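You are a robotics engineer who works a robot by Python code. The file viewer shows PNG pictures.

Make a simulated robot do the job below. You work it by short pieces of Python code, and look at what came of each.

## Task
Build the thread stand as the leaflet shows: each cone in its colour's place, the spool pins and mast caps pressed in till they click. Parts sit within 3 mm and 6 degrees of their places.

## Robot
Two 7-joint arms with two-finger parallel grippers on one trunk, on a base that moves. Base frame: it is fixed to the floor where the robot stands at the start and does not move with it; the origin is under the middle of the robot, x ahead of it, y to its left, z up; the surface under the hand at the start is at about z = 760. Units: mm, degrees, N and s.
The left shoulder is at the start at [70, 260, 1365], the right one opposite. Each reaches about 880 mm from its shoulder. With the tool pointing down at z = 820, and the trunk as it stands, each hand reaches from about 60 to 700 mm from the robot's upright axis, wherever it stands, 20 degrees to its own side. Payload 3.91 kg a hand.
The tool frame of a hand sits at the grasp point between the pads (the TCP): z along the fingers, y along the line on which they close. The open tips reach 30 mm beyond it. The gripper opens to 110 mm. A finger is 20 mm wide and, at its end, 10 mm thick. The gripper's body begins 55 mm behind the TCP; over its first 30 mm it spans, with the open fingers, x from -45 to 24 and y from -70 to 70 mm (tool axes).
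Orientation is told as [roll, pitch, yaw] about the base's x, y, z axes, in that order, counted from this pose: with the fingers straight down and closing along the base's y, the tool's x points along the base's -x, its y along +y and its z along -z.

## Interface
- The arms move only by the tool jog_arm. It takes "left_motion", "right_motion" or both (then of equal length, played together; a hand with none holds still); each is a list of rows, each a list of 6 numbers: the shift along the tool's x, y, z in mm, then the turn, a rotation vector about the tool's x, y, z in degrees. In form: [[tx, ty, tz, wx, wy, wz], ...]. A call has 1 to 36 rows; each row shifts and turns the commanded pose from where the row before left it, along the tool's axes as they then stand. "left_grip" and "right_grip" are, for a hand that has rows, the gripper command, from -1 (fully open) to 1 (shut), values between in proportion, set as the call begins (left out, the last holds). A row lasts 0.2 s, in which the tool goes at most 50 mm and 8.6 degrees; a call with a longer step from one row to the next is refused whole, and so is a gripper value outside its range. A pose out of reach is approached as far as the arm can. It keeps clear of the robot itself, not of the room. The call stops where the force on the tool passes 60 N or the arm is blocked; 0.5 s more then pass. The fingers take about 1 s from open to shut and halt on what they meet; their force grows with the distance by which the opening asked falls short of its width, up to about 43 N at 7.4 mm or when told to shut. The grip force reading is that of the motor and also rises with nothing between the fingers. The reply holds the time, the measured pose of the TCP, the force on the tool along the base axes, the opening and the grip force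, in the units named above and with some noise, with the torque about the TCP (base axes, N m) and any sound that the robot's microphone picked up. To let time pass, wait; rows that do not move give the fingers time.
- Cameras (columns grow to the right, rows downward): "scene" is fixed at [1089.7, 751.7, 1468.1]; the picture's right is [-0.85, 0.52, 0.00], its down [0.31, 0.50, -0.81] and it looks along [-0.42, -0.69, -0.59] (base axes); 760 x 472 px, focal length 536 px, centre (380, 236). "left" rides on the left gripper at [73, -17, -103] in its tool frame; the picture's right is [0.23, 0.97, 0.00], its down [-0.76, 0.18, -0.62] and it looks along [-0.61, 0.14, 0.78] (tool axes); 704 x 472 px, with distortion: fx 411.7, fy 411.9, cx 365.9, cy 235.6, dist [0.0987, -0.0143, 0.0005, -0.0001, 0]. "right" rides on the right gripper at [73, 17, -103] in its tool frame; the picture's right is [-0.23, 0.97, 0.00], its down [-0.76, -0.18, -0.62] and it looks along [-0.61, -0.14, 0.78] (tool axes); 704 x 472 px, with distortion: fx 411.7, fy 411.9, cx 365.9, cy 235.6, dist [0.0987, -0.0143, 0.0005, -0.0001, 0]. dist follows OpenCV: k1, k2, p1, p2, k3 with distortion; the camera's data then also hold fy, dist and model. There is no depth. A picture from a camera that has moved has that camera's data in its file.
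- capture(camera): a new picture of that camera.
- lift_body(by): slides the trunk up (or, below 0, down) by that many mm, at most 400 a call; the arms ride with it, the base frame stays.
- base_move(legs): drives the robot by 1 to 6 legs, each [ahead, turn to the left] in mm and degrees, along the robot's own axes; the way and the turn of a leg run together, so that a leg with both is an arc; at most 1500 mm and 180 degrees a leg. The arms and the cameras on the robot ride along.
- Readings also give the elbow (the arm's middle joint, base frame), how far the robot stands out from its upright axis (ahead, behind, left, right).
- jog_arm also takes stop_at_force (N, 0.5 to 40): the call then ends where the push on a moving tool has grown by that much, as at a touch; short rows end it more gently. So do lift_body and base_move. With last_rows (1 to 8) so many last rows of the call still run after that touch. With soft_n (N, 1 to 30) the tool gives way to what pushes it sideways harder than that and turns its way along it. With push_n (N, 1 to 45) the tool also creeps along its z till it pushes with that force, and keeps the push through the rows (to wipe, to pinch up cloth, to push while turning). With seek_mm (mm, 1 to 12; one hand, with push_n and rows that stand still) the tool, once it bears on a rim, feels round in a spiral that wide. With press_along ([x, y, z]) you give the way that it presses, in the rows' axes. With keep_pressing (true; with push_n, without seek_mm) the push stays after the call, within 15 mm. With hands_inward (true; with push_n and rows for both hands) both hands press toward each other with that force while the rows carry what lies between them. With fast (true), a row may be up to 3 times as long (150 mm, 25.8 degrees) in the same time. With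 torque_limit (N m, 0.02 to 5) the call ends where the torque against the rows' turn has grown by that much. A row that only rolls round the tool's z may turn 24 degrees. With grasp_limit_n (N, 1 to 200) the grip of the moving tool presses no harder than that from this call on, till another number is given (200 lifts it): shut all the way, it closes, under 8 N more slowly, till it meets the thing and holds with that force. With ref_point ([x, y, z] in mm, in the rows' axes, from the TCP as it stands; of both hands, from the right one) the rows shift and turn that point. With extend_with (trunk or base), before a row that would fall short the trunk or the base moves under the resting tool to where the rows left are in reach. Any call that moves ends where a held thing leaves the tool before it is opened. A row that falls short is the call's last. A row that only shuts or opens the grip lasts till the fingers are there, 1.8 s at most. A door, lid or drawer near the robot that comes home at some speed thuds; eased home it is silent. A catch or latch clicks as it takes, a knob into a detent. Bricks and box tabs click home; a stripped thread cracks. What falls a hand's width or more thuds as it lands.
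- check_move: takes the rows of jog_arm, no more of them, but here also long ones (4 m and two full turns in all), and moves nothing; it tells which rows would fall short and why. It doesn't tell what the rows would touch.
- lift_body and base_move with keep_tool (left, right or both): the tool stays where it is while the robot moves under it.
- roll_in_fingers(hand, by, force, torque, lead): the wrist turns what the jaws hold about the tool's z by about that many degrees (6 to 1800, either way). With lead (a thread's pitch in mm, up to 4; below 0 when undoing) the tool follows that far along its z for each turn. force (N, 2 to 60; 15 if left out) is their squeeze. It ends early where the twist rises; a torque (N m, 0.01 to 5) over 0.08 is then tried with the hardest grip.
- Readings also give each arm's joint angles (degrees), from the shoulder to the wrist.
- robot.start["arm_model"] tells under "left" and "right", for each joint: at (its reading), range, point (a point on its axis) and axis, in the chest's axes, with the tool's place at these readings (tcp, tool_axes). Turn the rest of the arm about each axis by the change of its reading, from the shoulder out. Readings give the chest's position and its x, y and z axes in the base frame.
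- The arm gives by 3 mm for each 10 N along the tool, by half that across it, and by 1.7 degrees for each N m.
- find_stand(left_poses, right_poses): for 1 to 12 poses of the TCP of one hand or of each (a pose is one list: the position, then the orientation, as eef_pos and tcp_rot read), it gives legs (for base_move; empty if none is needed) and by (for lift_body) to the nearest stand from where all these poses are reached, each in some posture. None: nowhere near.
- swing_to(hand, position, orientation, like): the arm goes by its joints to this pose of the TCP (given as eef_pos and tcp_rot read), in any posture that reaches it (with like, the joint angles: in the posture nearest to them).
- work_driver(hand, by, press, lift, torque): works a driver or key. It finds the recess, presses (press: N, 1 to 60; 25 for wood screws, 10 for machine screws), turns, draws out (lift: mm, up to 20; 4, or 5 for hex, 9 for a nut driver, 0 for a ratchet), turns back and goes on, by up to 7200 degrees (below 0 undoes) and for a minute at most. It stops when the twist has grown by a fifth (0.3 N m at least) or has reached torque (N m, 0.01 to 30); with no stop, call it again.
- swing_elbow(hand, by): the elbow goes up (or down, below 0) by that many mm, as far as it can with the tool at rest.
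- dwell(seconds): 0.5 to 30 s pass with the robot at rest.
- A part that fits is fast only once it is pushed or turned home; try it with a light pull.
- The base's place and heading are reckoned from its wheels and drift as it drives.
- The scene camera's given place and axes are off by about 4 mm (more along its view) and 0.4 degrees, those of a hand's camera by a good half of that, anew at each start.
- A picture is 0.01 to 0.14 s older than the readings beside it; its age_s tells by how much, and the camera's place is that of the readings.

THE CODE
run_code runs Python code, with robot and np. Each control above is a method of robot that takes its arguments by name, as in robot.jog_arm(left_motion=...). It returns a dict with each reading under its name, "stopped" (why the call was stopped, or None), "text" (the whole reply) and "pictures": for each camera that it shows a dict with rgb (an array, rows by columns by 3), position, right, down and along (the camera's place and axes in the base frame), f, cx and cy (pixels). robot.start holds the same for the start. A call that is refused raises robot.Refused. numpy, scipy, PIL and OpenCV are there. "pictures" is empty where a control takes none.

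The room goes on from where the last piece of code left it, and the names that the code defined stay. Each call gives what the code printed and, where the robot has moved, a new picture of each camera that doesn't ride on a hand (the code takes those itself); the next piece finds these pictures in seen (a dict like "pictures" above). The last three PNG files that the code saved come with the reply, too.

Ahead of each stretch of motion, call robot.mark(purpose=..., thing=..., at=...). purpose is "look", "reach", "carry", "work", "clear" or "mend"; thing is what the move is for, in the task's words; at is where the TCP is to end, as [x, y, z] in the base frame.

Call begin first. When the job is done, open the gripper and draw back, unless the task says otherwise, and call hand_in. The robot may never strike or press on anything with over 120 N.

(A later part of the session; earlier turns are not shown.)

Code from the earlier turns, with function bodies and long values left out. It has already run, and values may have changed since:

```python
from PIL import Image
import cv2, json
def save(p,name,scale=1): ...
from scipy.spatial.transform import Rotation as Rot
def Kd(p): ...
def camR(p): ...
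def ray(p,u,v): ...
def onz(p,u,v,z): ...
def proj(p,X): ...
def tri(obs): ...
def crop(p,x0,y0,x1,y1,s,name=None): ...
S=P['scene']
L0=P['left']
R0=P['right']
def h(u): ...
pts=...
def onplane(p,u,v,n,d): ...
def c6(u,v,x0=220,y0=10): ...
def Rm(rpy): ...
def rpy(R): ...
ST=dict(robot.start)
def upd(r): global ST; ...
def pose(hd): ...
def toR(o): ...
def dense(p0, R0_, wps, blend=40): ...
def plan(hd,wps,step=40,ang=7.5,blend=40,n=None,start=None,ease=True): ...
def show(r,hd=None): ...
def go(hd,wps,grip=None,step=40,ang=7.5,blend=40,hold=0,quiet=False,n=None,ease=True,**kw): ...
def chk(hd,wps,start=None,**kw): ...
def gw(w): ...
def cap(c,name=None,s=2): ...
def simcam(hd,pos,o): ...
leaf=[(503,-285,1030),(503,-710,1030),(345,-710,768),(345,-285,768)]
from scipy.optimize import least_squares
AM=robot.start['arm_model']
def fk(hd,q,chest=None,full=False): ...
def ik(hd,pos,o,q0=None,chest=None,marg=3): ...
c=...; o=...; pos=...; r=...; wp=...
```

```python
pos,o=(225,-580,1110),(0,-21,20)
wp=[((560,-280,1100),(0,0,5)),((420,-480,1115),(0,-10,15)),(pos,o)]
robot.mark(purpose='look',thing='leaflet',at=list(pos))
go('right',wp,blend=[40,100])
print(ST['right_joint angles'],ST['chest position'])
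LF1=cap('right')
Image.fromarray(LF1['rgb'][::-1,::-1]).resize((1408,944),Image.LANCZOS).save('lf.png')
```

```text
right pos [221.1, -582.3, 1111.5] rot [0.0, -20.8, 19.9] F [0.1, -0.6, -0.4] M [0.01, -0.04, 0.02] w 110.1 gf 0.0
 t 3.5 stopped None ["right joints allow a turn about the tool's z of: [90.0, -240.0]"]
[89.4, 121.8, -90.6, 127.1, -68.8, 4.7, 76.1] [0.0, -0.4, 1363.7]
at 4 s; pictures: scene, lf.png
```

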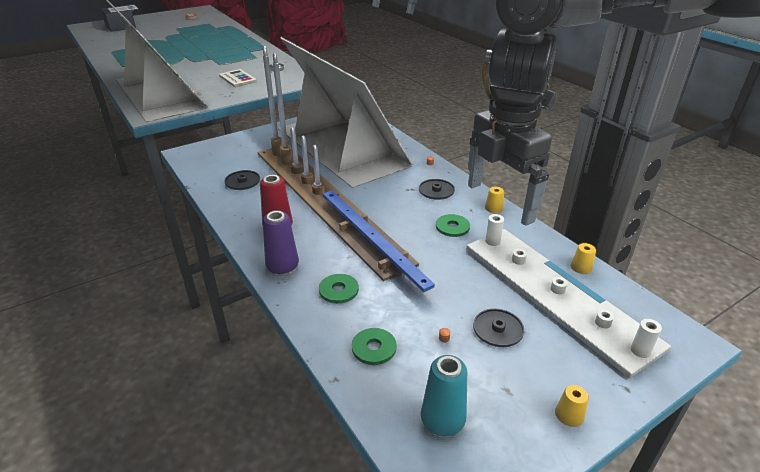

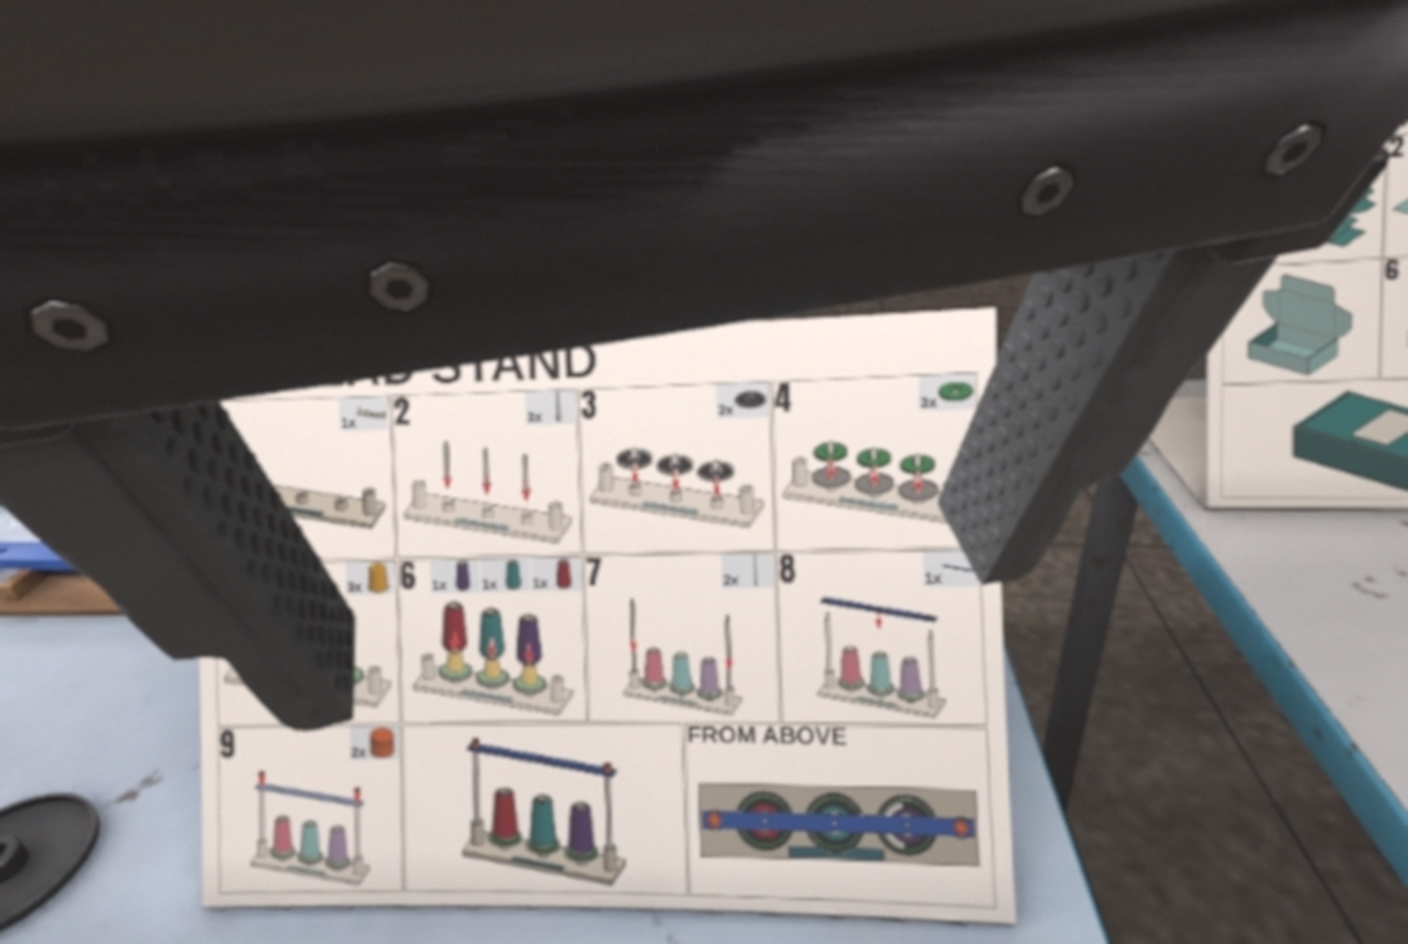

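```python
def capavg(c,n=6):
    ps=[cap(c) for i in range(n)];p=dict(ps[-1])
    p['rgb']=np.mean([q['rgb'].astype(float) for q in ps],0).round().astype(np.uint8)
    for k in('position','right','down','along'):p[k]=np.mean([q[k] for q in ps],0)
    return p
LF=capavg('right',8)
im=np.ascontiguousarray(LF['rgb'][::-1,::-1])
def sharp(im,s,amt=1.2,sig=1.2):
    b=cv2.resize(im,None,fx=s,fy=s,interpolation=cv2.INTER_CUBIC).astype(float)
    g=cv2.GaussianBlur(b,(0,0),sig*s);return np.clip(b+amt*(b-g),0,255).astype(np.uint8)
Image.fromarray(sharp(im[180:365,100:300],7)).save('a.png')
Image.fromarray(sharp(im[180:365,290:505],7)).save('b.png')
Image.fromarray(sharp(im[355:462,100:510],4)).save('c.png')
print(ST['time'])
```

```text
3.5
at 4 s; pictures: a.png, b.png, c.png
```

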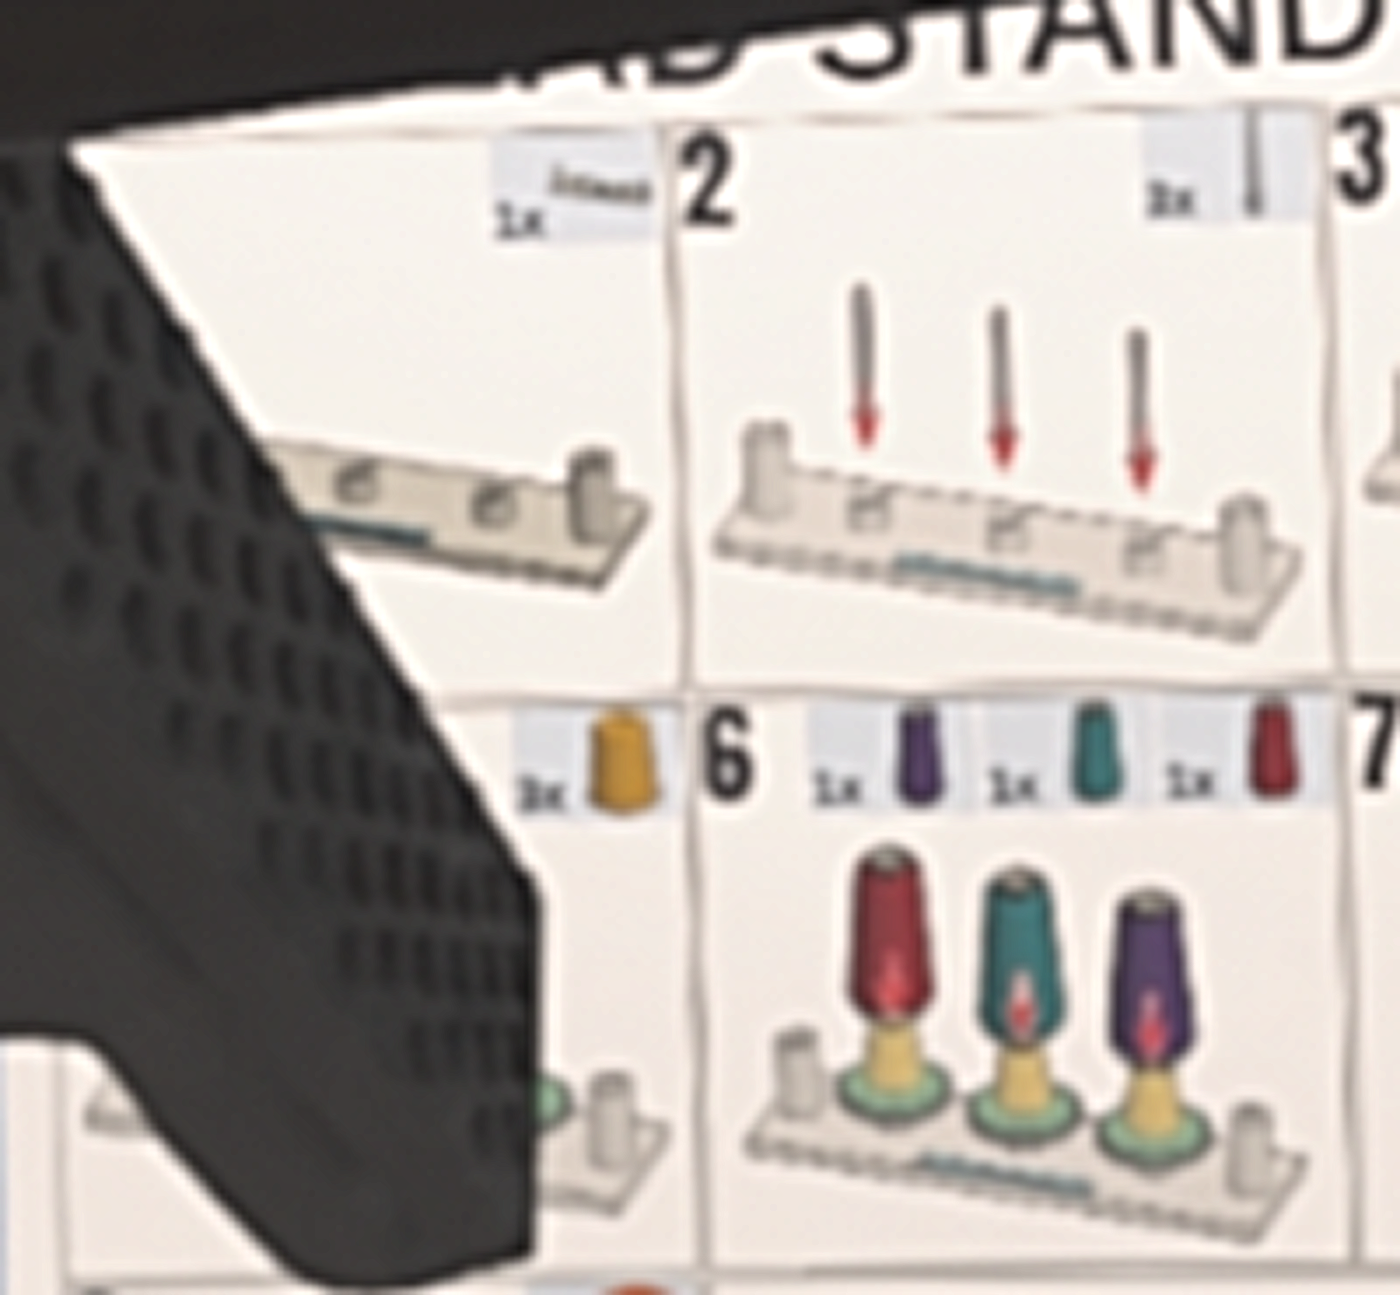

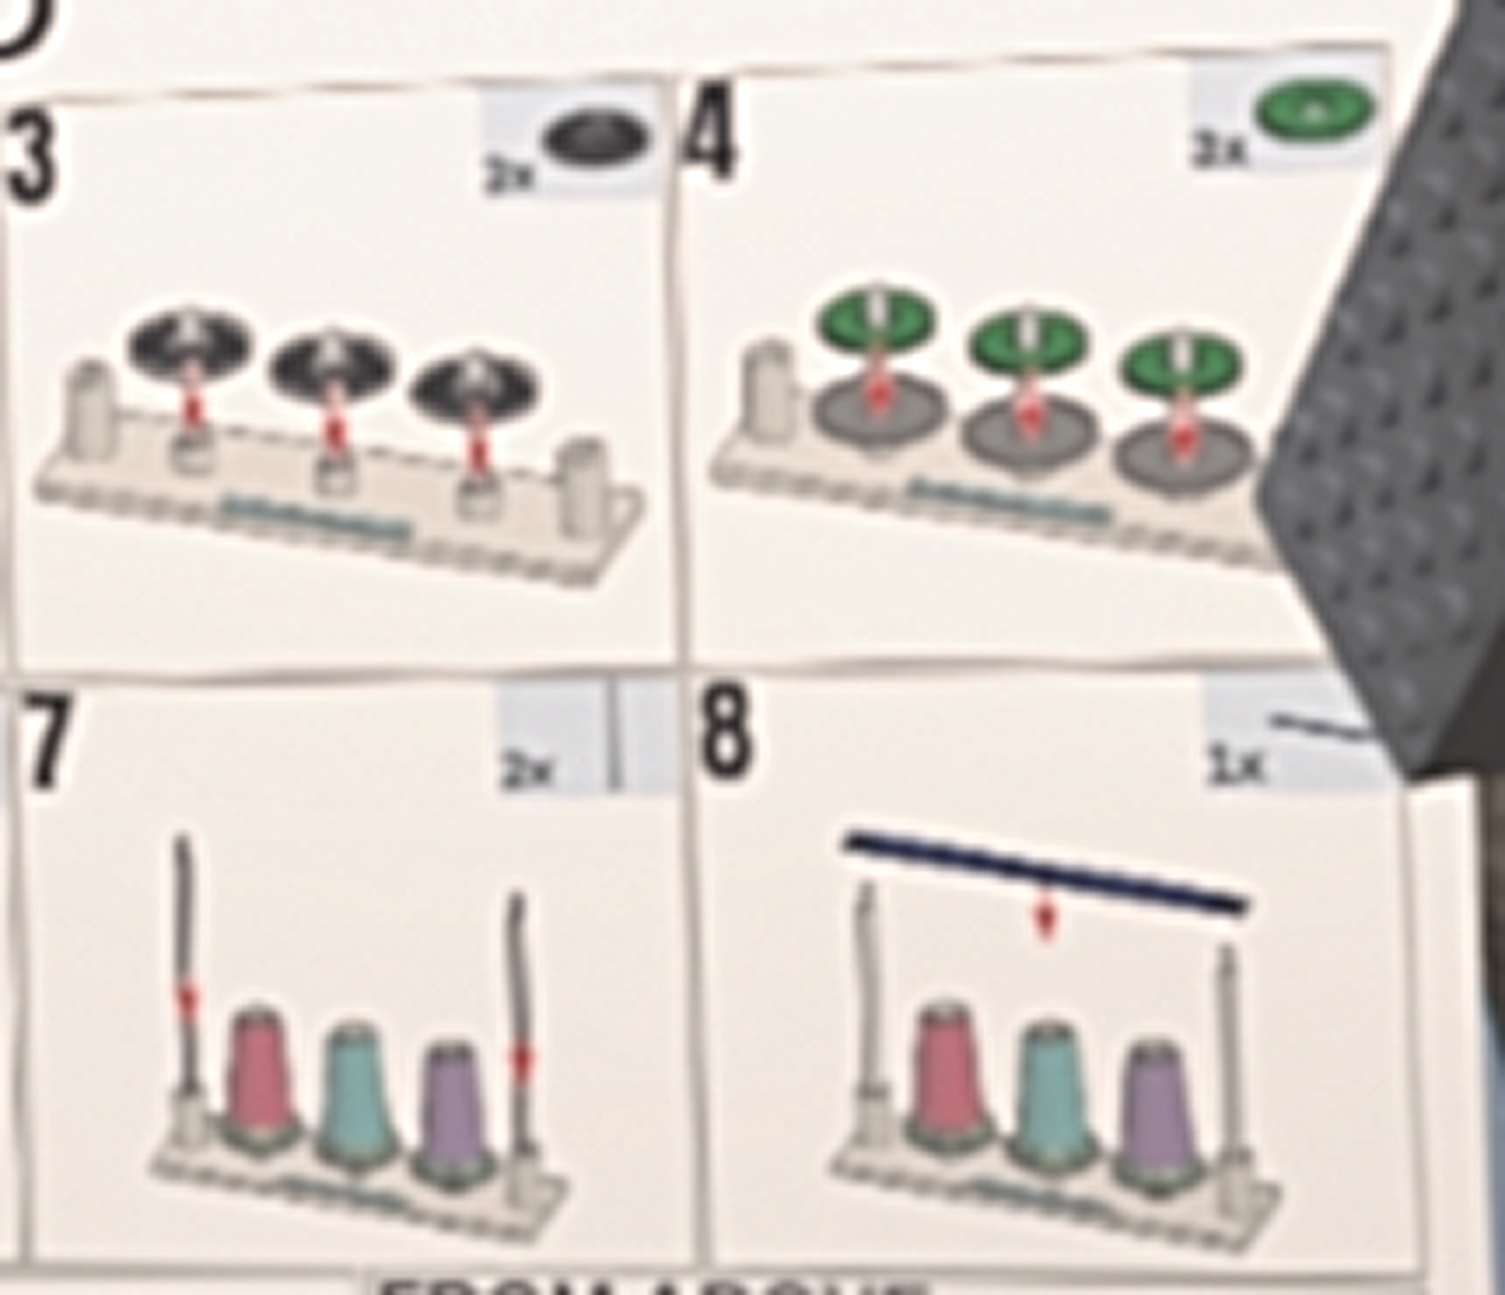

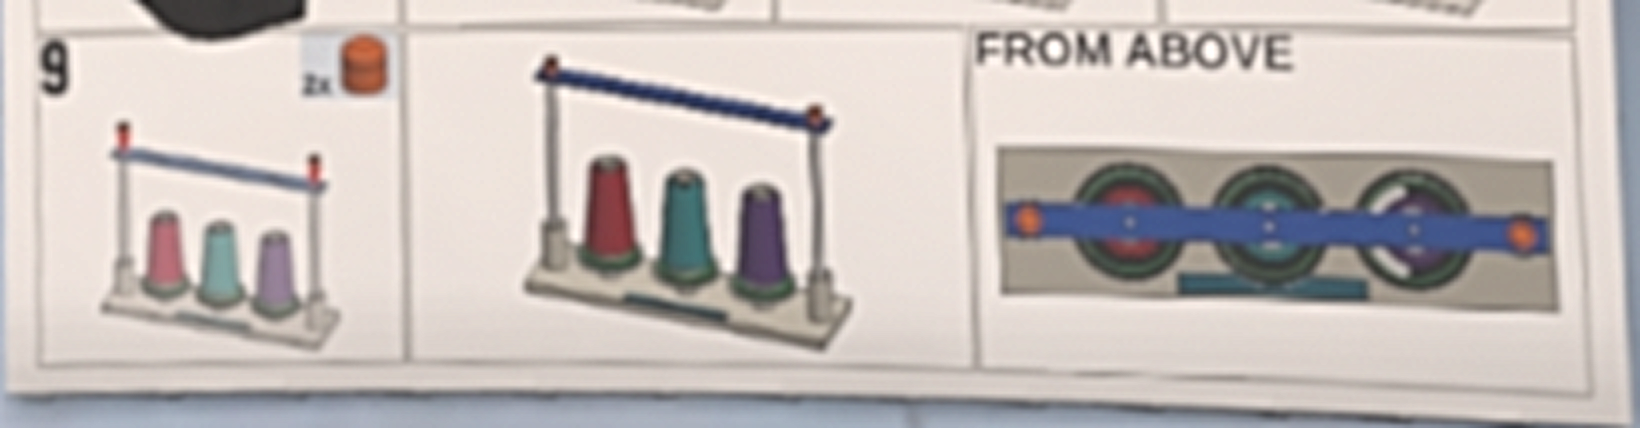

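```python
S1=capavg('scene',10); L1=capavg('left',6)
crop(S1,520,0,760,330,4,'a.png'); crop(S1,440,20,600,240,6,'b.png')
def cb(u,v): return c6(u,v,440,180)
for z in (790,795,800,805):
    print(z,[onz(S1,*cb(*uv),z).round(1).tolist() for uv in [(480,437),(720,609),(994,808)]])
for z in (830,835,840,845):
    print(z,[onz(S1,*cb(*uv),z).round(1).tolist() for uv in [(340,231),(1268,874)]])
for z in (775,780,785):
    print(z,[onz(S1,*cb(*uv),z).round(1).tolist() for uv in [(162,392),(1148,1165),(1388,997),(380,293)]])
for k,(u,v) in pts.items(): print(k,onz(S,h(u),h(v),768))
print('red',onz(S1,h(543),h(358),890),'purple',onz(S1,h(551),h(432),890))
```

```text
790 [[390.4, 162.6, 790.0], [387.8, 269.2, 790.0], [386.2, 375.7, 790.0]]
795 [[395.6, 166.9, 795.0], [393.0, 272.7, 795.0], [391.4, 378.5, 795.0]]
800 [[400.7, 171.3, 800.0], [398.2, 276.3, 800.0], [396.5, 381.3, 800.0]]
805 [[405.9, 175.6, 805.0], [403.4, 279.8, 805.0], [401.7, 384.0, 805.0]]
830 [[390.9, 84.2, 830.0], [384.5, 454.4, 830.0]]
835 [[396.4, 89.4, 835.0], [390.0, 456.7, 835.0]]
840 [[401.8, 94.6, 840.0], [395.6, 459.0, 840.0]]
845 [[407.3, 99.9, 845.0], [401.1, 461.4, 845.0]]
775 [[453.3, 70.8, 775.0], [445.7, 480.9, 775.0], [336.7, 477.5, 775.0], [345.5, 65.5, 775.0]]
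780 [[457.9, 75.7, 780.0], [450.4, 482.8, 780.0], [342.1, 479.5, 780.0], [350.9, 70.5, 780.0]]
785 [[462.5, 80.6, 785.0], [455.0, 484.8, 785.0], [347.6, 481.5, 785.0], [356.2, 75.4, 785.0]]
easel front-left corner [ 344.7 -300.5  768. ]
easel rear-left [ 535.4 -276.3  768. ]
easel rear right [ 549.1 -698.1  768. ]
tableA [ 904.2 -730.5  768. ]
tableB [240.8 546.3 768. ]
table C [ 246.2 -533.   768. ]
dish1 [ 764.6 -458.3  768. ]
dish2 [ 363.5 -159.1  768. ]
dish3 [553.6 285.1 768. ]
felt1 [425.5 -12.1 768. ]
felt2 [747.5  41.5 768. ]
felt3 [766.6 205.7 768. ]
cap1 [ 296.3 -277.4  768. ]
cap2 [651.5 254.6 768. ]
y1 [296.2 -18.  768. ]
y2 [290.6 245.1 768. ]
y3 [584.4 482.5 768. ]
teal [753.4 386.8 768. ]
purple [811.9 -90.8 768. ]
base c1 [456.5  78.  768. ]
base c2 [448.3 481.  768. ]
base c3 [335.4 478.8 768. ]
rack1 [ 674.4 -574.9  768. ]
rack2 [660.1  67.4 768. ]
rack3 [573.7  65.2 768. ]
red [ 766.  -218.4  890. ] purple [813.7 -82.1 890. ]
at 4 s; pictures: a.png, b.png
```

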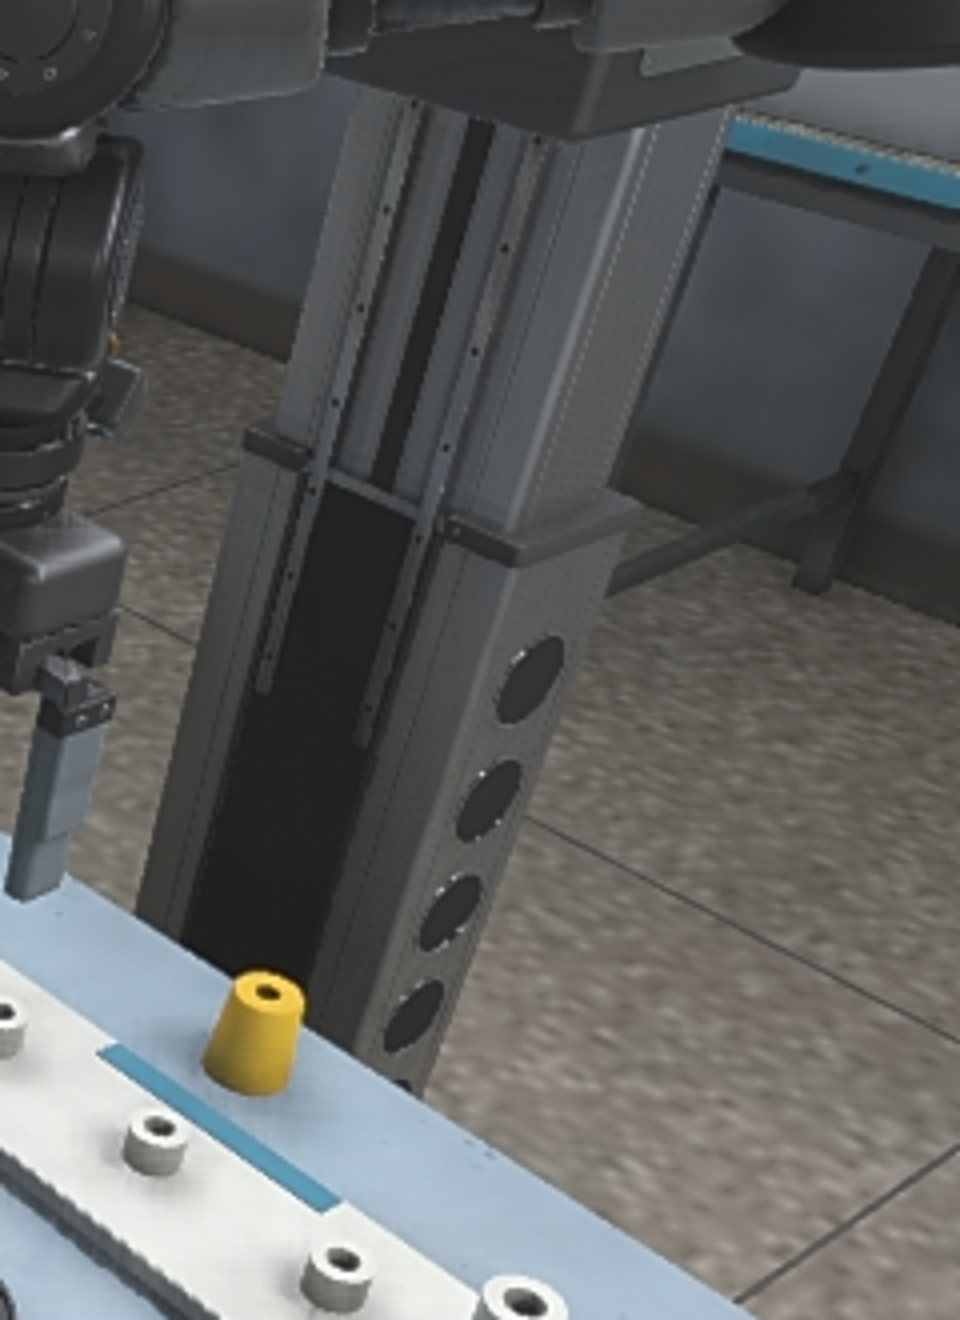

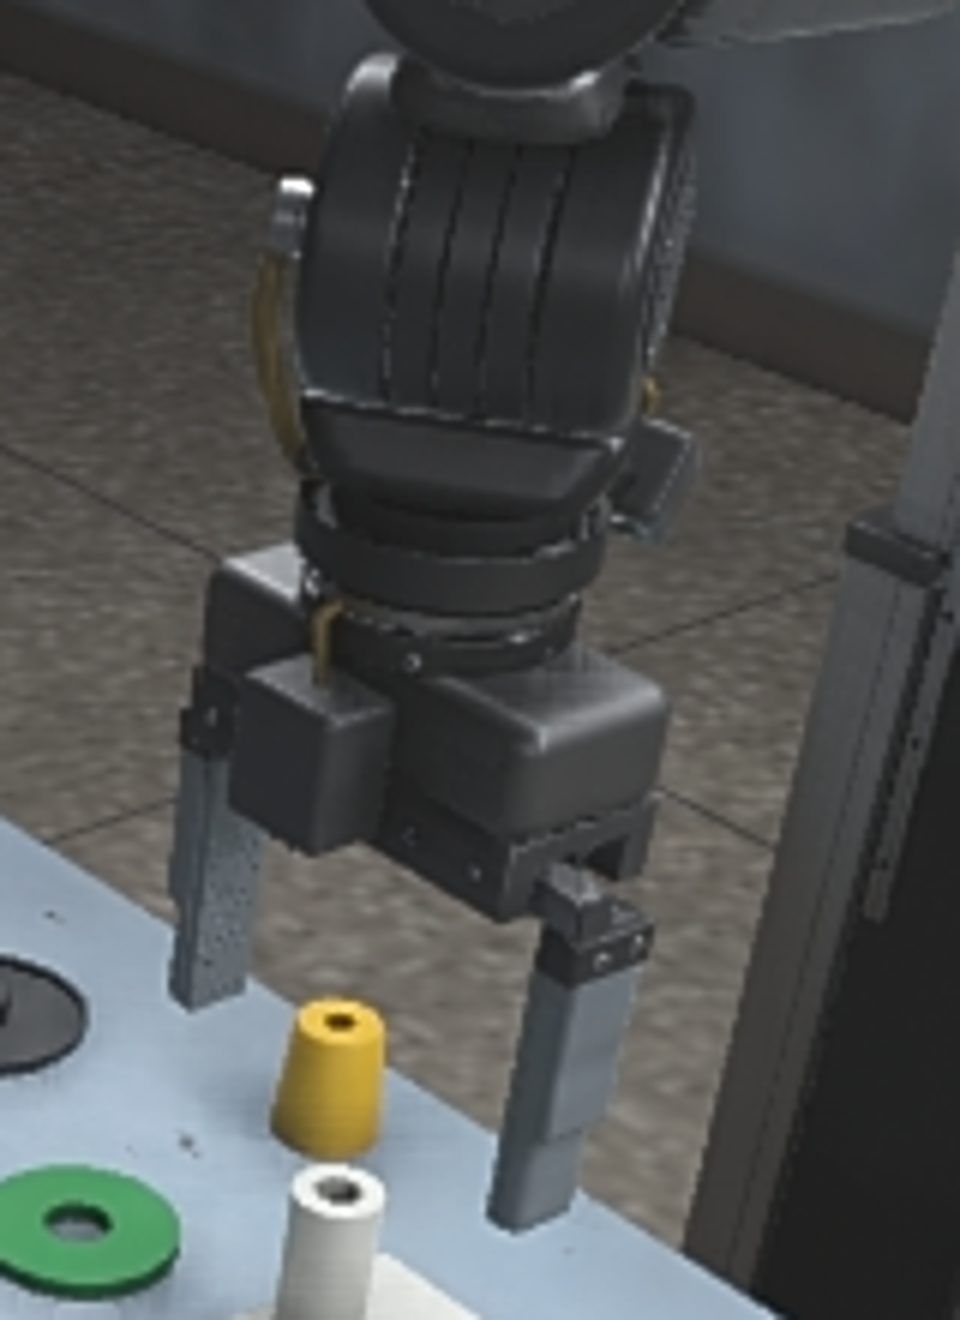

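```python
def c4(u,v): return c6(u*1.5+.25,v*1.5+.25,520,0)
for z in (800,850,900,950): print('collar',z,onz(S1,*c4(517,548),z),onz(S1,*c4(247,430),z),onz(S1,*c4(640,503),z))
for z in (1100,1150,1200): print('chest corner',z,onz(S1,*c4(572,138),z),onz(S1,*c4(800,85),z))
def chest_now():
    return np.array(ST['chest position'],float),np.array(ST['chest axes'],float).T
def rz(a): return Rot.from_euler('z',a,degrees=True).as_matrix()
_AX={hd:(np.array(AM[hd]['axis'])/np.linalg.norm(AM[hd]['axis'],axis=1)[:,None],np.array(AM[hd]['point']),np.array(AM[hd]['at'])) for hd in AM}
def rod(a,t):
    K=np.array([[0,-a[2],a[1]],[a[2],0,-a[0]],[-a[1],a[0],0]]);return np.eye(3)+np.sin(t)*K+(1-np.cos(t))*K@K
def fk(hd,q,chest=None,full=False):
    A,Pp,at=_AX[hd];R=np.eye(3);t=np.zeros(3);pts=[];axs=[]
    for i in range(7):
        pts.append(R@Pp[i]+t);axs.append(R@A[i]);Ri=rod(A[i],np.radians(q[i]-at[i]));t=R@(Pp[i]-Ri@Pp[i])+t;R=R@Ri
    c,C=chest_now() if chest is None else chest
    pos=C@(R@np.array(AM[hd]['tcp'])+t)+c;Rt=C@R@np.array(AM[hd]['tool_axes']).T
    if full:return pos,Rt,np.array(pts)@C.T+c,np.array(axs)@C.T
    return pos,Rt
def ik(hd,pos,o,q0=None,chest=None,marg=4):
    rg=np.array(AM[hd]['range']);q0=np.array(ST[hd+'_joint angles'] if q0 is None else q0,float);R=toR(o);pos=np.array(pos,float)
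    def f(q):
        p,Rt=fk(hd,q,chest);return np.concatenate([p-pos,3*Rot.from_matrix(Rt@R.T).as_rotvec(degrees=True),.01*(q-q0)])
    def J(q):
        p,Rt,pt,ax=fk(hd,q,chest,True);return np.vstack([np.cross(ax,p-pt).T*np.pi/180,3*ax.T,.01*np.eye(7)])
    s=least_squares(f,np.clip(q0,rg[:,0]+marg+.1,rg[:,1]-marg-.1),J,bounds=(rg[:,0]+marg,rg[:,1]-marg),max_nfev=40)
    return s.x,np.linalg.norm(s.fun[:6])
def OR(yaw,lean=0):
    # lean>0: the wrist leans to the tool's -x side (away from the camera)
    return rz(yaw)@Rm((0,lean,0))
print('up in tool',OR(0,28).T@[0,0,1]*100)
def ikbest(hd,pos,o,chest=None):
    best=None
    for q0 in ([77,32,-89,79,-60,-9,0],[20,30,-20,80,0,0,0],[40,0,-60,80,-30,20,0]):
        for q7 in (-100,0,100):
            q0[6]=q7;q,e=ik(hd,pos,o,q0,chest)
            if best is None or e<best[1]-.5:best=(q,e)
            if e<.5:return best
    return best
T={'right':{'pin1':((626,-289,890),OR(90)),'pin3':((630,-407,890),OR(70,20)),'sL':((396,381,890),OR(150)),'sLup':((396,381,940),OR(150)),'sR':((400,171,890),OR(100,20)),
'dish1':((752,-448,795),OR(170,28)),'dish2':((352,-159,795),OR(180,28)),'dR':((390,161,830),OR(220,28)),'felt1':((415,-12,795),OR(200,28)),'felt2':((736,40,795),OR(200,28)),'y1':((296,-18,815),OR(150)),
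'red':((766,-218,880),OR(150)),'purple':((814,-85,880),OR(150)),'redplace':((396,381,1040),OR(180)),'mast2':((634,-525,1055),OR(150)),'mast1up':((632,-467,1130),OR(150)),'mL':((396,459,1130),OR(180)),'mR':((401,94,1130),OR(180)),'bar':((622,-40,820),OR(90)),'barup':((398,276,1120),OR(90)),'cap1':((296,-277,800),OR(130))},
'left':{'dish3':((546,285,795),OR(180,28)),'dL':((386,381,830),OR(150,28)),'dM':((386,276,830),OR(150,28)),'felt3':((756,207,795),OR(170,28)),'y2':((290,245,815),OR(-120)),'y3':((584,480,815),OR(-120)),'teal':((754,385,880),OR(-120)),'tealup':((398,276,1040),OR(-120)),'cap2':((652,254,800),OR(-120)),'capL':((396,459,1120),OR(-120))}}
for nm,(x,y,hh) in {'arc':(126,28,25),'S':(120,110,5),'arc2':(130,70,15)}.items():
    print(nm)
    for hd in T:
        for k,(p,o) in T[hd].items():
            es=[round(ikbest(hd,p,o,(np.array([x,y,1365+dz]),rz(hh)))[1]) for dz in (0,-100,-200)]
            if max(es)>0: print('  ',hd,k,es)
```

```text
collar 800 [-284.   -31.4  800. ] [-285.8 -276.8  800. ] [-426.1  -32.   800. ]
collar 850 [-181.2   27.2  850. ] [-182.9 -199.9  850. ] [-312.6   26.7  850. ]
collar 900 [-78.4  85.8 900. ] [ -79.9 -122.9  900. ] [-199.2   85.3  900. ]
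collar 950 [ 24.4 144.4 950. ] [ 23.  -45.9 950. ] [-85.8 144.  950. ]
chest corner 1100 [-178.3  -18.1 1100. ] [-408.5  -16.  1100. ]
chest corner 1150 [  -6.    86.4 1150. ] [-205.    88.3 1150. ]
chest corner 1200 [ 166.2  191.  1200. ] [  -1.5  192.6 1200. ]
up in tool [ 46.9   0.  -88.3]
arc
   right sL [43, 44, 44]
   right sLup [43, 44, 43]
   right sR [7, 7, 1]
   right dish2 [0, 0, 75]
   right dR [0, 0, 17]
   right felt1 [0, 0, 54]
   right y1 [0, 0, 61]
   right redplace [44, 43, 39]
   right mL [83, 80, 79]
   right mR [5, 3, 0]
   right cap1 [0, 8, 81]
   left dM [0, 0, 13]
   left felt3 [26, 0, 0]
   left y2 [0, 0, 24]
   left teal [37, 12, 0]
S
   right sL [53, 65, 77]
   right sLup [58, 75, 76]
   right sR [28, 30, 26]
   right dish2 [0, 0, 82]
   right felt1 [0, 0, 43]
   right y1 [0, 2, 63]
   right redplace [75, 76, 67]
   right mL [119, 114, 103]
   right barup [24, 13, 0]
   right cap1 [0, 0, 49]
   left dL [0, 0, 61]
   left dM [0, 0, 69]
   left y2 [0, 0, 47]
   left tealup [12, 32, 28]
   left capL [37, 39, 15]
arc2
   right sL [51, 60, 63]
   right sLup [55, 62, 62]
   right sR [20, 21, 17]
   right dish2 [0, 0, 81]
   right dR [0, 0, 9]
   right felt1 [0, 0, 51]
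   right y1 [0, 2, 66]
   right redplace [62, 62, 55]
   right mL [103, 99, 92]
   right mR [4, 3, 0]
   right barup [13, 4, 0]
   right cap1 [0, 1, 70]
   left dL [0, 0, 33]
   left dM [0, 0, 49]
   left y2 [0, 0, 42]
   left teal [1, 0, 0]
   left tealup [0, 16, 12]
   left capL [5, 6, 0]
at 4 s; pictures: none, as the robot has not moved
```

```python
import time
def ikdir(hd,pos,zd,q0,chest,marg=6):
    rg=np.array(AM[hd]['range'])[:6];q0=np.array(q0,float)[:6];pos=np.array(pos,float);zd=np.array(zd,float)
    def f(q):
        p,Rt=fk(hd,list(q)+[0],chest);return np.concatenate([p-pos,170*(Rt[:,2]-zd),.01*(q-q0)])
    def J(q):
        p,Rt,pt,ax=fk(hd,list(q)+[0],chest,True);return np.vstack([np.cross(ax,p-pt).T[:,:6]*np.pi/180,170*np.cross(ax,Rt[:,2]).T[:,:6]*np.pi/180,.01*np.eye(6)])
    s=least_squares(f,np.clip(q0,rg[:,0]+marg+.1,rg[:,1]-marg-.1),J,bounds=(rg[:,0]+marg,rg[:,1]-marg),max_nfev=25)
    return s.x,np.linalg.norm(s.fun[:6])
t0=time.time()
xs=np.arange(-100,801,50);ys=np.arange(250,-901,-50)
MAP={}
for dzr in (-570,-480,-380,-280):
    M=np.zeros((len(xs),len(ys)))
    for i,x in enumerate(xs):
        for j,y in enumerate(ys):
            if np.hypot(x-70,y+260)>720: M[i,j]=99;continue
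            e=99
            for q0 in ([60,20,-70,80,-50,0],[20,30,-20,80,0,0]):
                e=min(e,ikdir('right',(x,y,dzr),(0,0,-1),q0,(np.zeros(3),np.eye(3)))[1])
                if e<1:break
            M[i,j]=e
    MAP[dzr]=M
    print('TCP below shoulder',dzr,'  y from 250 to -900')
    for i in range(len(xs)-1,-1,-1): print('%4d '%xs[i]+''.join('#' if e<1 else ('+' if e<15 else '.') for e in M[i]))
print(time.time()-t0)
```

```text
TCP below shoulder -570   y from 250 to -900
 800 ........................
 750 ........................
 700 ........................
 650 ........++++++..........
 600 .....+#########+........
 550 ....+############+......
 500 ....##############+.....
 450 ...+###############+....
 400 ...#################+...
 350 ..+##################...
 300 ..+##################+..
 250 ..####################..
 200 ..####################..
 150 .+####################+.
 100 .+####################+.
  50 .+####################+.
   0 .+####################+.
 -50 .+####################..
-100 ..####################..
TCP below shoulder -480   y from 250 to -900
 800 ........................
 750 ........................
 700 ........++++++..........
 650 .....+##########+.......
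 600 ....+############+......
 550 ....##############+.....
 500 ...+###############+....
 450 ...#################+...
 400 ...##################+..
 350 ..+###################..
 300 ..+###################+.
 250 ..#+###################.
 200 ..#++##################.
 150 .+#++++##+++###########+
 100 .++++++##+..+##########+
  50 .++++++##+..+##########+
   0 .+#++++##+++###########+
 -50 ..#+++++###############.
-100 ..#++++++##############.
TCP below shoulder -380   y from 250 to -900
 800 ........................
 750 .........++++...........
 700 ......#######+#+........
 650 .....###########++......
 600 ....+#############+.....
 550 ....###############+....
 500 ...+################+...
 450 ...##################+..
 400 ...###################..
 350 ...+##################+.
 300 ...+#####++++##########+
 250 ....+##+.....+##########
 200 .....++.......+#########
 150 ...............#########
 100 ...............+########
  50 ...............+########
   0 ...............#########
 -50 ..............+#########
-100 ..............##########
TCP below shoulder -280   y from 250 to -900
 800 ........................
 750 .......++###.++.........
 700 .....+#######++.........
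 650 .....###########+.......
 600 ....+#############+.....
 550 ...+###############+....
 500 ...#################+...
 450 ...##################+..
 400 ...###################..
 350 ...######++++#########+.
 300 ...+###+......#########+
 250 ....+#+........#########
 200 .....+..........########
 150 ................########
 100 ................+#######
  50 ................+#######
   0 ................########
 -50 ................########
-100 ...............+########
37.39953327178955
at 4 s; pictures: none, as the robot has not moved
```

```python
print('left table corner',onz(L0,h(1277),h(585),740),onz(L0,h(1297),h(612),768),onz(L0,h(1407),h(480),768),onz(L0,h(1407),h(632),768))
for a in (0,16,32,48):
    p=rz(a)@np.array([574,263,1030.]);print(a,p,proj(S1,p))
for uv in [(759,471),(759,350),(759,200),(600,471)]: print(uv,onz(S1,*uv,768),onz(S1,*uv,1030))
Sx=np.array([267,-110])
def rad(p): return np.degrees(np.arctan2(p[1]-Sx[1],p[0]-Sx[0]))%360+180
T={'pin1':((626,-289,890),OR(140)),'pin3':((630,-407,890),OR(65,20)),'sL':((396,381,890),OR(230)),'sLup':((396,381,940),OR(230)),'sR':((400,171,890),OR(180,20)),'sRup':((400,171,950),OR(180,20)),
'dish1':((760,-448,795),OR(150,28)),'dish2':((360,-159,795),OR(200,28)),'dish2up':((360,-100,900),OR(200,28)),'dR':((395,165,830),OR(220,28)),'dRup':((395,165,945),OR(220,28)),'dL':((395,381,830),OR(220,28)),'felt1':((420,-12,795),OR(200,28)),'felt3':((760,200,795),OR(210,28)),'y1':((296,-18,815),OR(200)),'y1up':((340,60,930),OR(200)),
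'y3':((584,480,815),OR(240,28)),'teal':((754,385,865),OR(225,35)),'tealup':((398,276,1020),OR(215,35)),'red':((766,-218,865),OR(170)),'redplace':((396,381,1020),OR(230)),'purplace':((400,171,1020),OR(230)),
'mast2':((634,-525,1025),OR(130)),'mast1up':((632,-467,1100),OR(130)),'mL':((396,459,1110),OR(250,15)),'mL0':((396,459,1110),OR(250)),'mR':((401,94,1110),OR(90,20)),'mR0':((401,94,1110),OR(200)),'bar':((622,-40,820),OR(90)),'bar270':((622,-40,820),OR(270)),'barup':((398,276,1120),OR(270)),'barup90':((398,276,1120),OR(90)),'cap1':((296,-277,800),OR(160))}
for k,(p,o) in T.items():
    rs=[ikbest('right',p,o,(np.array([27,12,1365+dz]),rz(48))) for dz in (60,0,-60,-120)]
    print(k,[round(r[1]) for r in rs],rs[1][0].round())
```

```text
left table corner [831.6 707.2 740. ] [828.5 702.9 768. ] [716.6 690.4 768. ] [828.5 779.6 768. ]
0 [ 574.  263. 1030.] [500.8 201.5]
16 [ 479.3  411.  1030. ] [623.5 230.9]
32 [ 347.4  527.2 1030. ] [759.2 243.7]
48 [ 188.6  602.5 1030. ] [877.4 235.4]
(759, 471) [430.8 681.1 768. ] [ 677.4  707.5 1030. ]
(759, 350) [209.1 559.8 768. ] [ 538.7  631.6 1030. ]
(759, 200) [-274.5  295.2  768. ] [ 236.  466. 1030.]
(600, 471) [618.1 565.9 768. ] [ 794.6  635.4 1030. ]
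pin1 [0, 0, 0, 0] [  61.   95. -119.   99.  -32.   -5.   -2.]
pin3 [0, 0, 0, 0] [  53.   91. -116.   83.  -46.   -1.   68.]
sL [0, 0, 0, 0] [ 65.  -0. -88.  60. -78. -22. -35.]
sLup [0, 0, 0, 0] [ 73.   1. -94.  69. -80. -14. -25.]
sR [0, 0, 0, 0] [  76.    4. -129.  114.  -80.  -35.   76.]
sRup [0, 0, 0, 0] [  86.    2. -129.  124.  -80.  -28.   84.]
dish1 [0, 0, 0, 0] [  5.  74. -84.  51.  -4.  -4. -17.]
dish2 [0, 0, 0, 10] [  33.   35. -140.  116.  -63. -103.   43.]
dish2up [0, 3, 55, 100] [  45.   41. -143.  140.  -27. -110.    2.]
dR [0, 0, 0, 0] [ 29.  33. -80. 113. -41. -82. -51.]
dRup [0, 0, 5, 34] [   4.   26.  -44.  133.  -13. -101. -110.]
dL [0, 0, 0, 0] [ 51.   5. -89.  73. -55. -61. -35.]
felt1 [0, 0, 0, 2] [  52.   35. -138.  117.  -27.  -84.   -1.]
felt3 [0, 0, 0, 0] [ 50.  35. -82.  53. -30. -27. -71.]
y1 [0, 0, 0, 38] [  37.   34. -107.  125.  -75.  -63.   27.]
y1up [0, 0, 32, 56] [  75.   18. -128.  140.  -72.  -41.   58.]
y3 [36, 4, 0, 0] [  51.  -10.  -20.   11.   -6.  -33. -166.]
teal [20, 0, 0, 0] [ 61.  12. -83.  22. -28. -13. -89.]
tealup [0, 0, 0, 0] [  98.  -11. -132.  123.  -80.  -35.   62.]
red [0, 0, 0, 0] [ 46.  76. -88.  65. -49.   7. -41.]
redplace [0, 0, 0, 0] [ 85.   2. -99.  80. -80.  -3. -14.]
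purplace [0, 0, 0, 0] [  86.   25. -104.  131.  -80.  -13.   13.]
mast2 [0, 0, 0, 0] [  81.  118. -110.   69.  -65.   14.  -39.]
mast1up [0, 0, 0, 0] [ 78. 123. -90.  85. -80.   7. -29.]
mL [0, 0, 0, 0] [ 92.  -1. -92.  77. -80. -10. -35.]
mL0 [0, 0, 0, 0] [  98.  -10. -105.   57.  -80.   15.  -45.]
mR [0, 0, 1, 0] [ 102.   24. -107.  140.  -80.   17.  161.]
mR0 [20, 34, 39, 36] [ 124.   19. -143.  140.  -39.    4.   41.]
bar [0, 0, 0, 0] [ 47.  64. -91.  93. -50. -19.  70.]
bar270 [0, 0, 0, 0] [  55.   64. -103.   94.  -46.  -17. -107.]
barup [0, 0, 0, 0] [100.  15. -99. 115. -80.   6. -33.]
barup90 [0, 0, 0, 0] [100.  15. -99. 115. -80.   6. 147.]
cap1 [0, 0, 0, 0] [  -7.   67. -109.  117.   37.  -46.  -42.]
at 4 s; pictures: none, as the robot has not moved
```

```python
X,e=tri([(S1,*c6(368,163)),(LF,703-h(996),471-h(308))]);print('easel top',X,e)
if X[2]<1055:
    robot.mark(purpose='reach',thing='spool pin',at=[608,-213,1111])
    r=upd(robot.base_move(legs=[[30,48]]));show(r)
    print(r['robot x, y, heading'],r['chest position'],r['right_joint angles'],r['stands out'])
    V1=capavg('right',4);save(V1,'r.png',2);L2=capavg('left',2);save(L2,'l.png',1)
```

```text
easel top [ 521.9 -695.4 1031.1] [3.4, 3.4]
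left pos [203.4, 617.5, 1051.7] rot [0.0, 0.0, 49.1] F [0.7, 0.3, 0.4] M [0.02, -0.04, 0.0] w 110.2 gf 0.1
right pos [611.6, -201.4, 1110.9] rot [0.0, -20.8, 69.3] F [0.3, -0.6, -1.2] M [0.03, 0.0, 0.01] w 110.1 gf 0.1
 t 6.5 stopped None 
[24.9, 16.7, 49.0] [28.0, 12.9, 1364.6] [89.3, 121.6, -90.5, 126.8, -68.7, 4.9, 75.7] [627.0, 284.0, 504.0, 661.0]
at 7 s; pictures: scene, r.png, l.png
```

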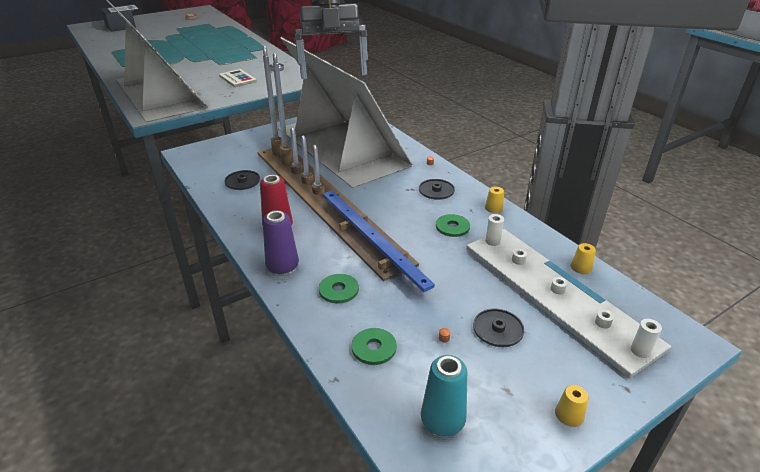

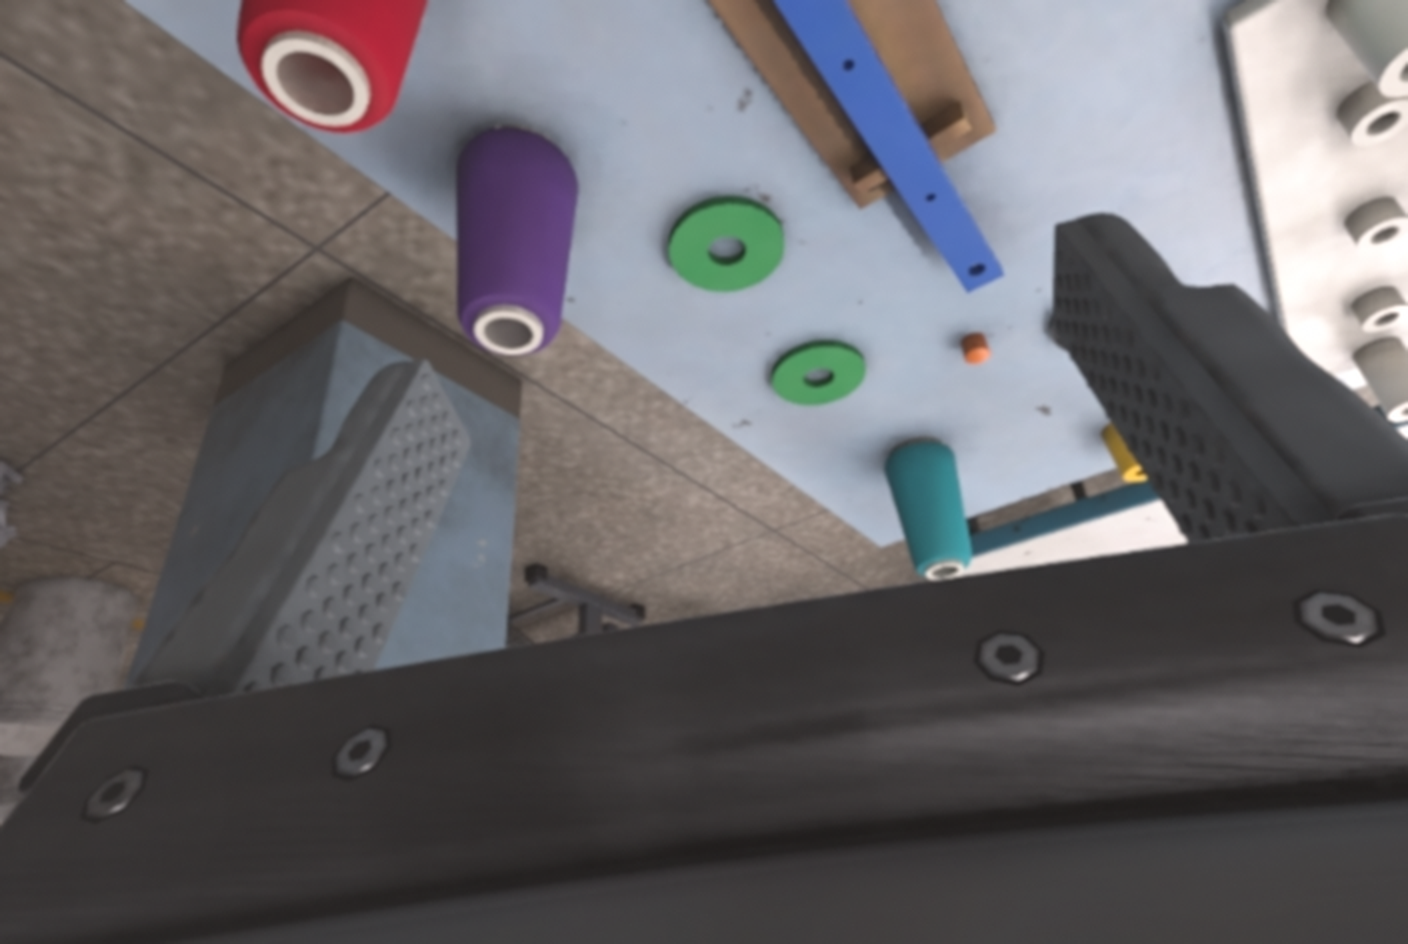

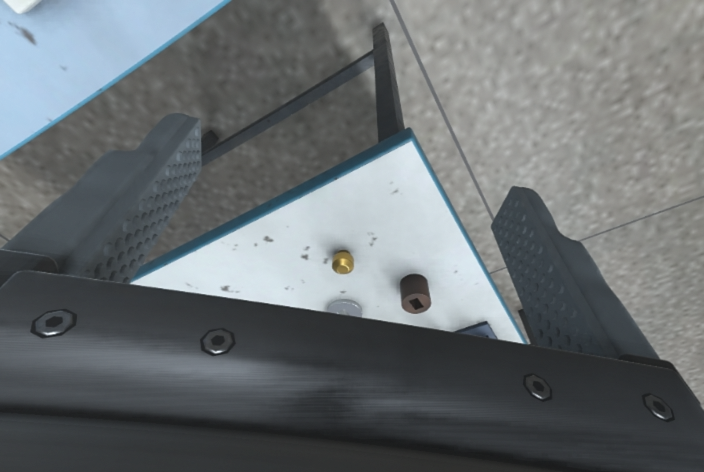

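```python
from scipy.ndimage import map_coordinates, gaussian_filter
def view(c='right',n=5):
    rs=[upd(robot.capture(camera=c)) for i in range(n)];ps=[r['pictures'][c] for r in rs];p=dict(ps[-1])
    p['rgb']=np.mean([q['rgb'].astype(float) for q in ps],0).round().astype(np.uint8)
    for k in('position','right','down','along'):p[k]=np.mean([q[k] for q in ps],0)
    p['cam']=c
    if 'right_eef_pos' in rs[0]:
        hd='left' if c=='left' else 'right'
        tp=np.array([r[hd+'_eef_pos'] for r in rs]);p['tcp']=tp.mean(0);p['tsd']=tp.std(0)
        p['R']=Rot.from_matrix(np.array([Rm(r[hd+'_tcp_rot']) for r in rs])).mean().as_matrix()
    p['psd']=np.std([q['position'] for q in ps],0)
    return p
V1=view('right',8)
print(V1.get('tcp'),V1.get('tsd'),V1['psd'])
r=robot.capture(camera='right');print(r['text'][:300],list(r.keys()))
np.set_printoptions(precision=4)
if 'tcp' in V1: print(V1['R'].T@(V1['position']-V1['tcp']),(V1['R'].T@camR(V1)).T)
np.set_printoptions(precision=1)
```

```text
None None [0. 0. 0.]
taken ['stopped', 'text', 'taken', 'pictures']
at 7 s; pictures: none, as the robot has not moved
```

```python
np.set_printoptions(precision=4)
for p,(t,R) in [(V1,pose('right')),(R0,(np.array(robot.start['right_eef_pos']),Rm(robot.start['right_tcp_rot']))),(LF,(np.array([221.1,-582.3,1111.5]),Rm([0,-20.8,19.9])))]:
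    print(R.T@(p['position']-t),(R.T@camR(p)).T.ravel())
print(r['taken'])
np.set_printoptions(precision=1)
```

```text
[  73.2749   17.1045 -103.4636] [-0.2258  0.9742 -0.0004 -0.7618 -0.1769 -0.6233 -0.6072 -0.1405  0.782 ]
[  72.7208   16.3    -102.7271] [-0.2286  0.9735  0.0004 -0.7624 -0.1788 -0.6219 -0.6053 -0.1424  0.7831]
[  71.6196   16.1853 -102.8348] [-0.2282  0.9736  0.0026 -0.7621 -0.177  -0.6228 -0.6059 -0.1441  0.7824]
at 7 s; pictures: none, as the robot has not moved
```

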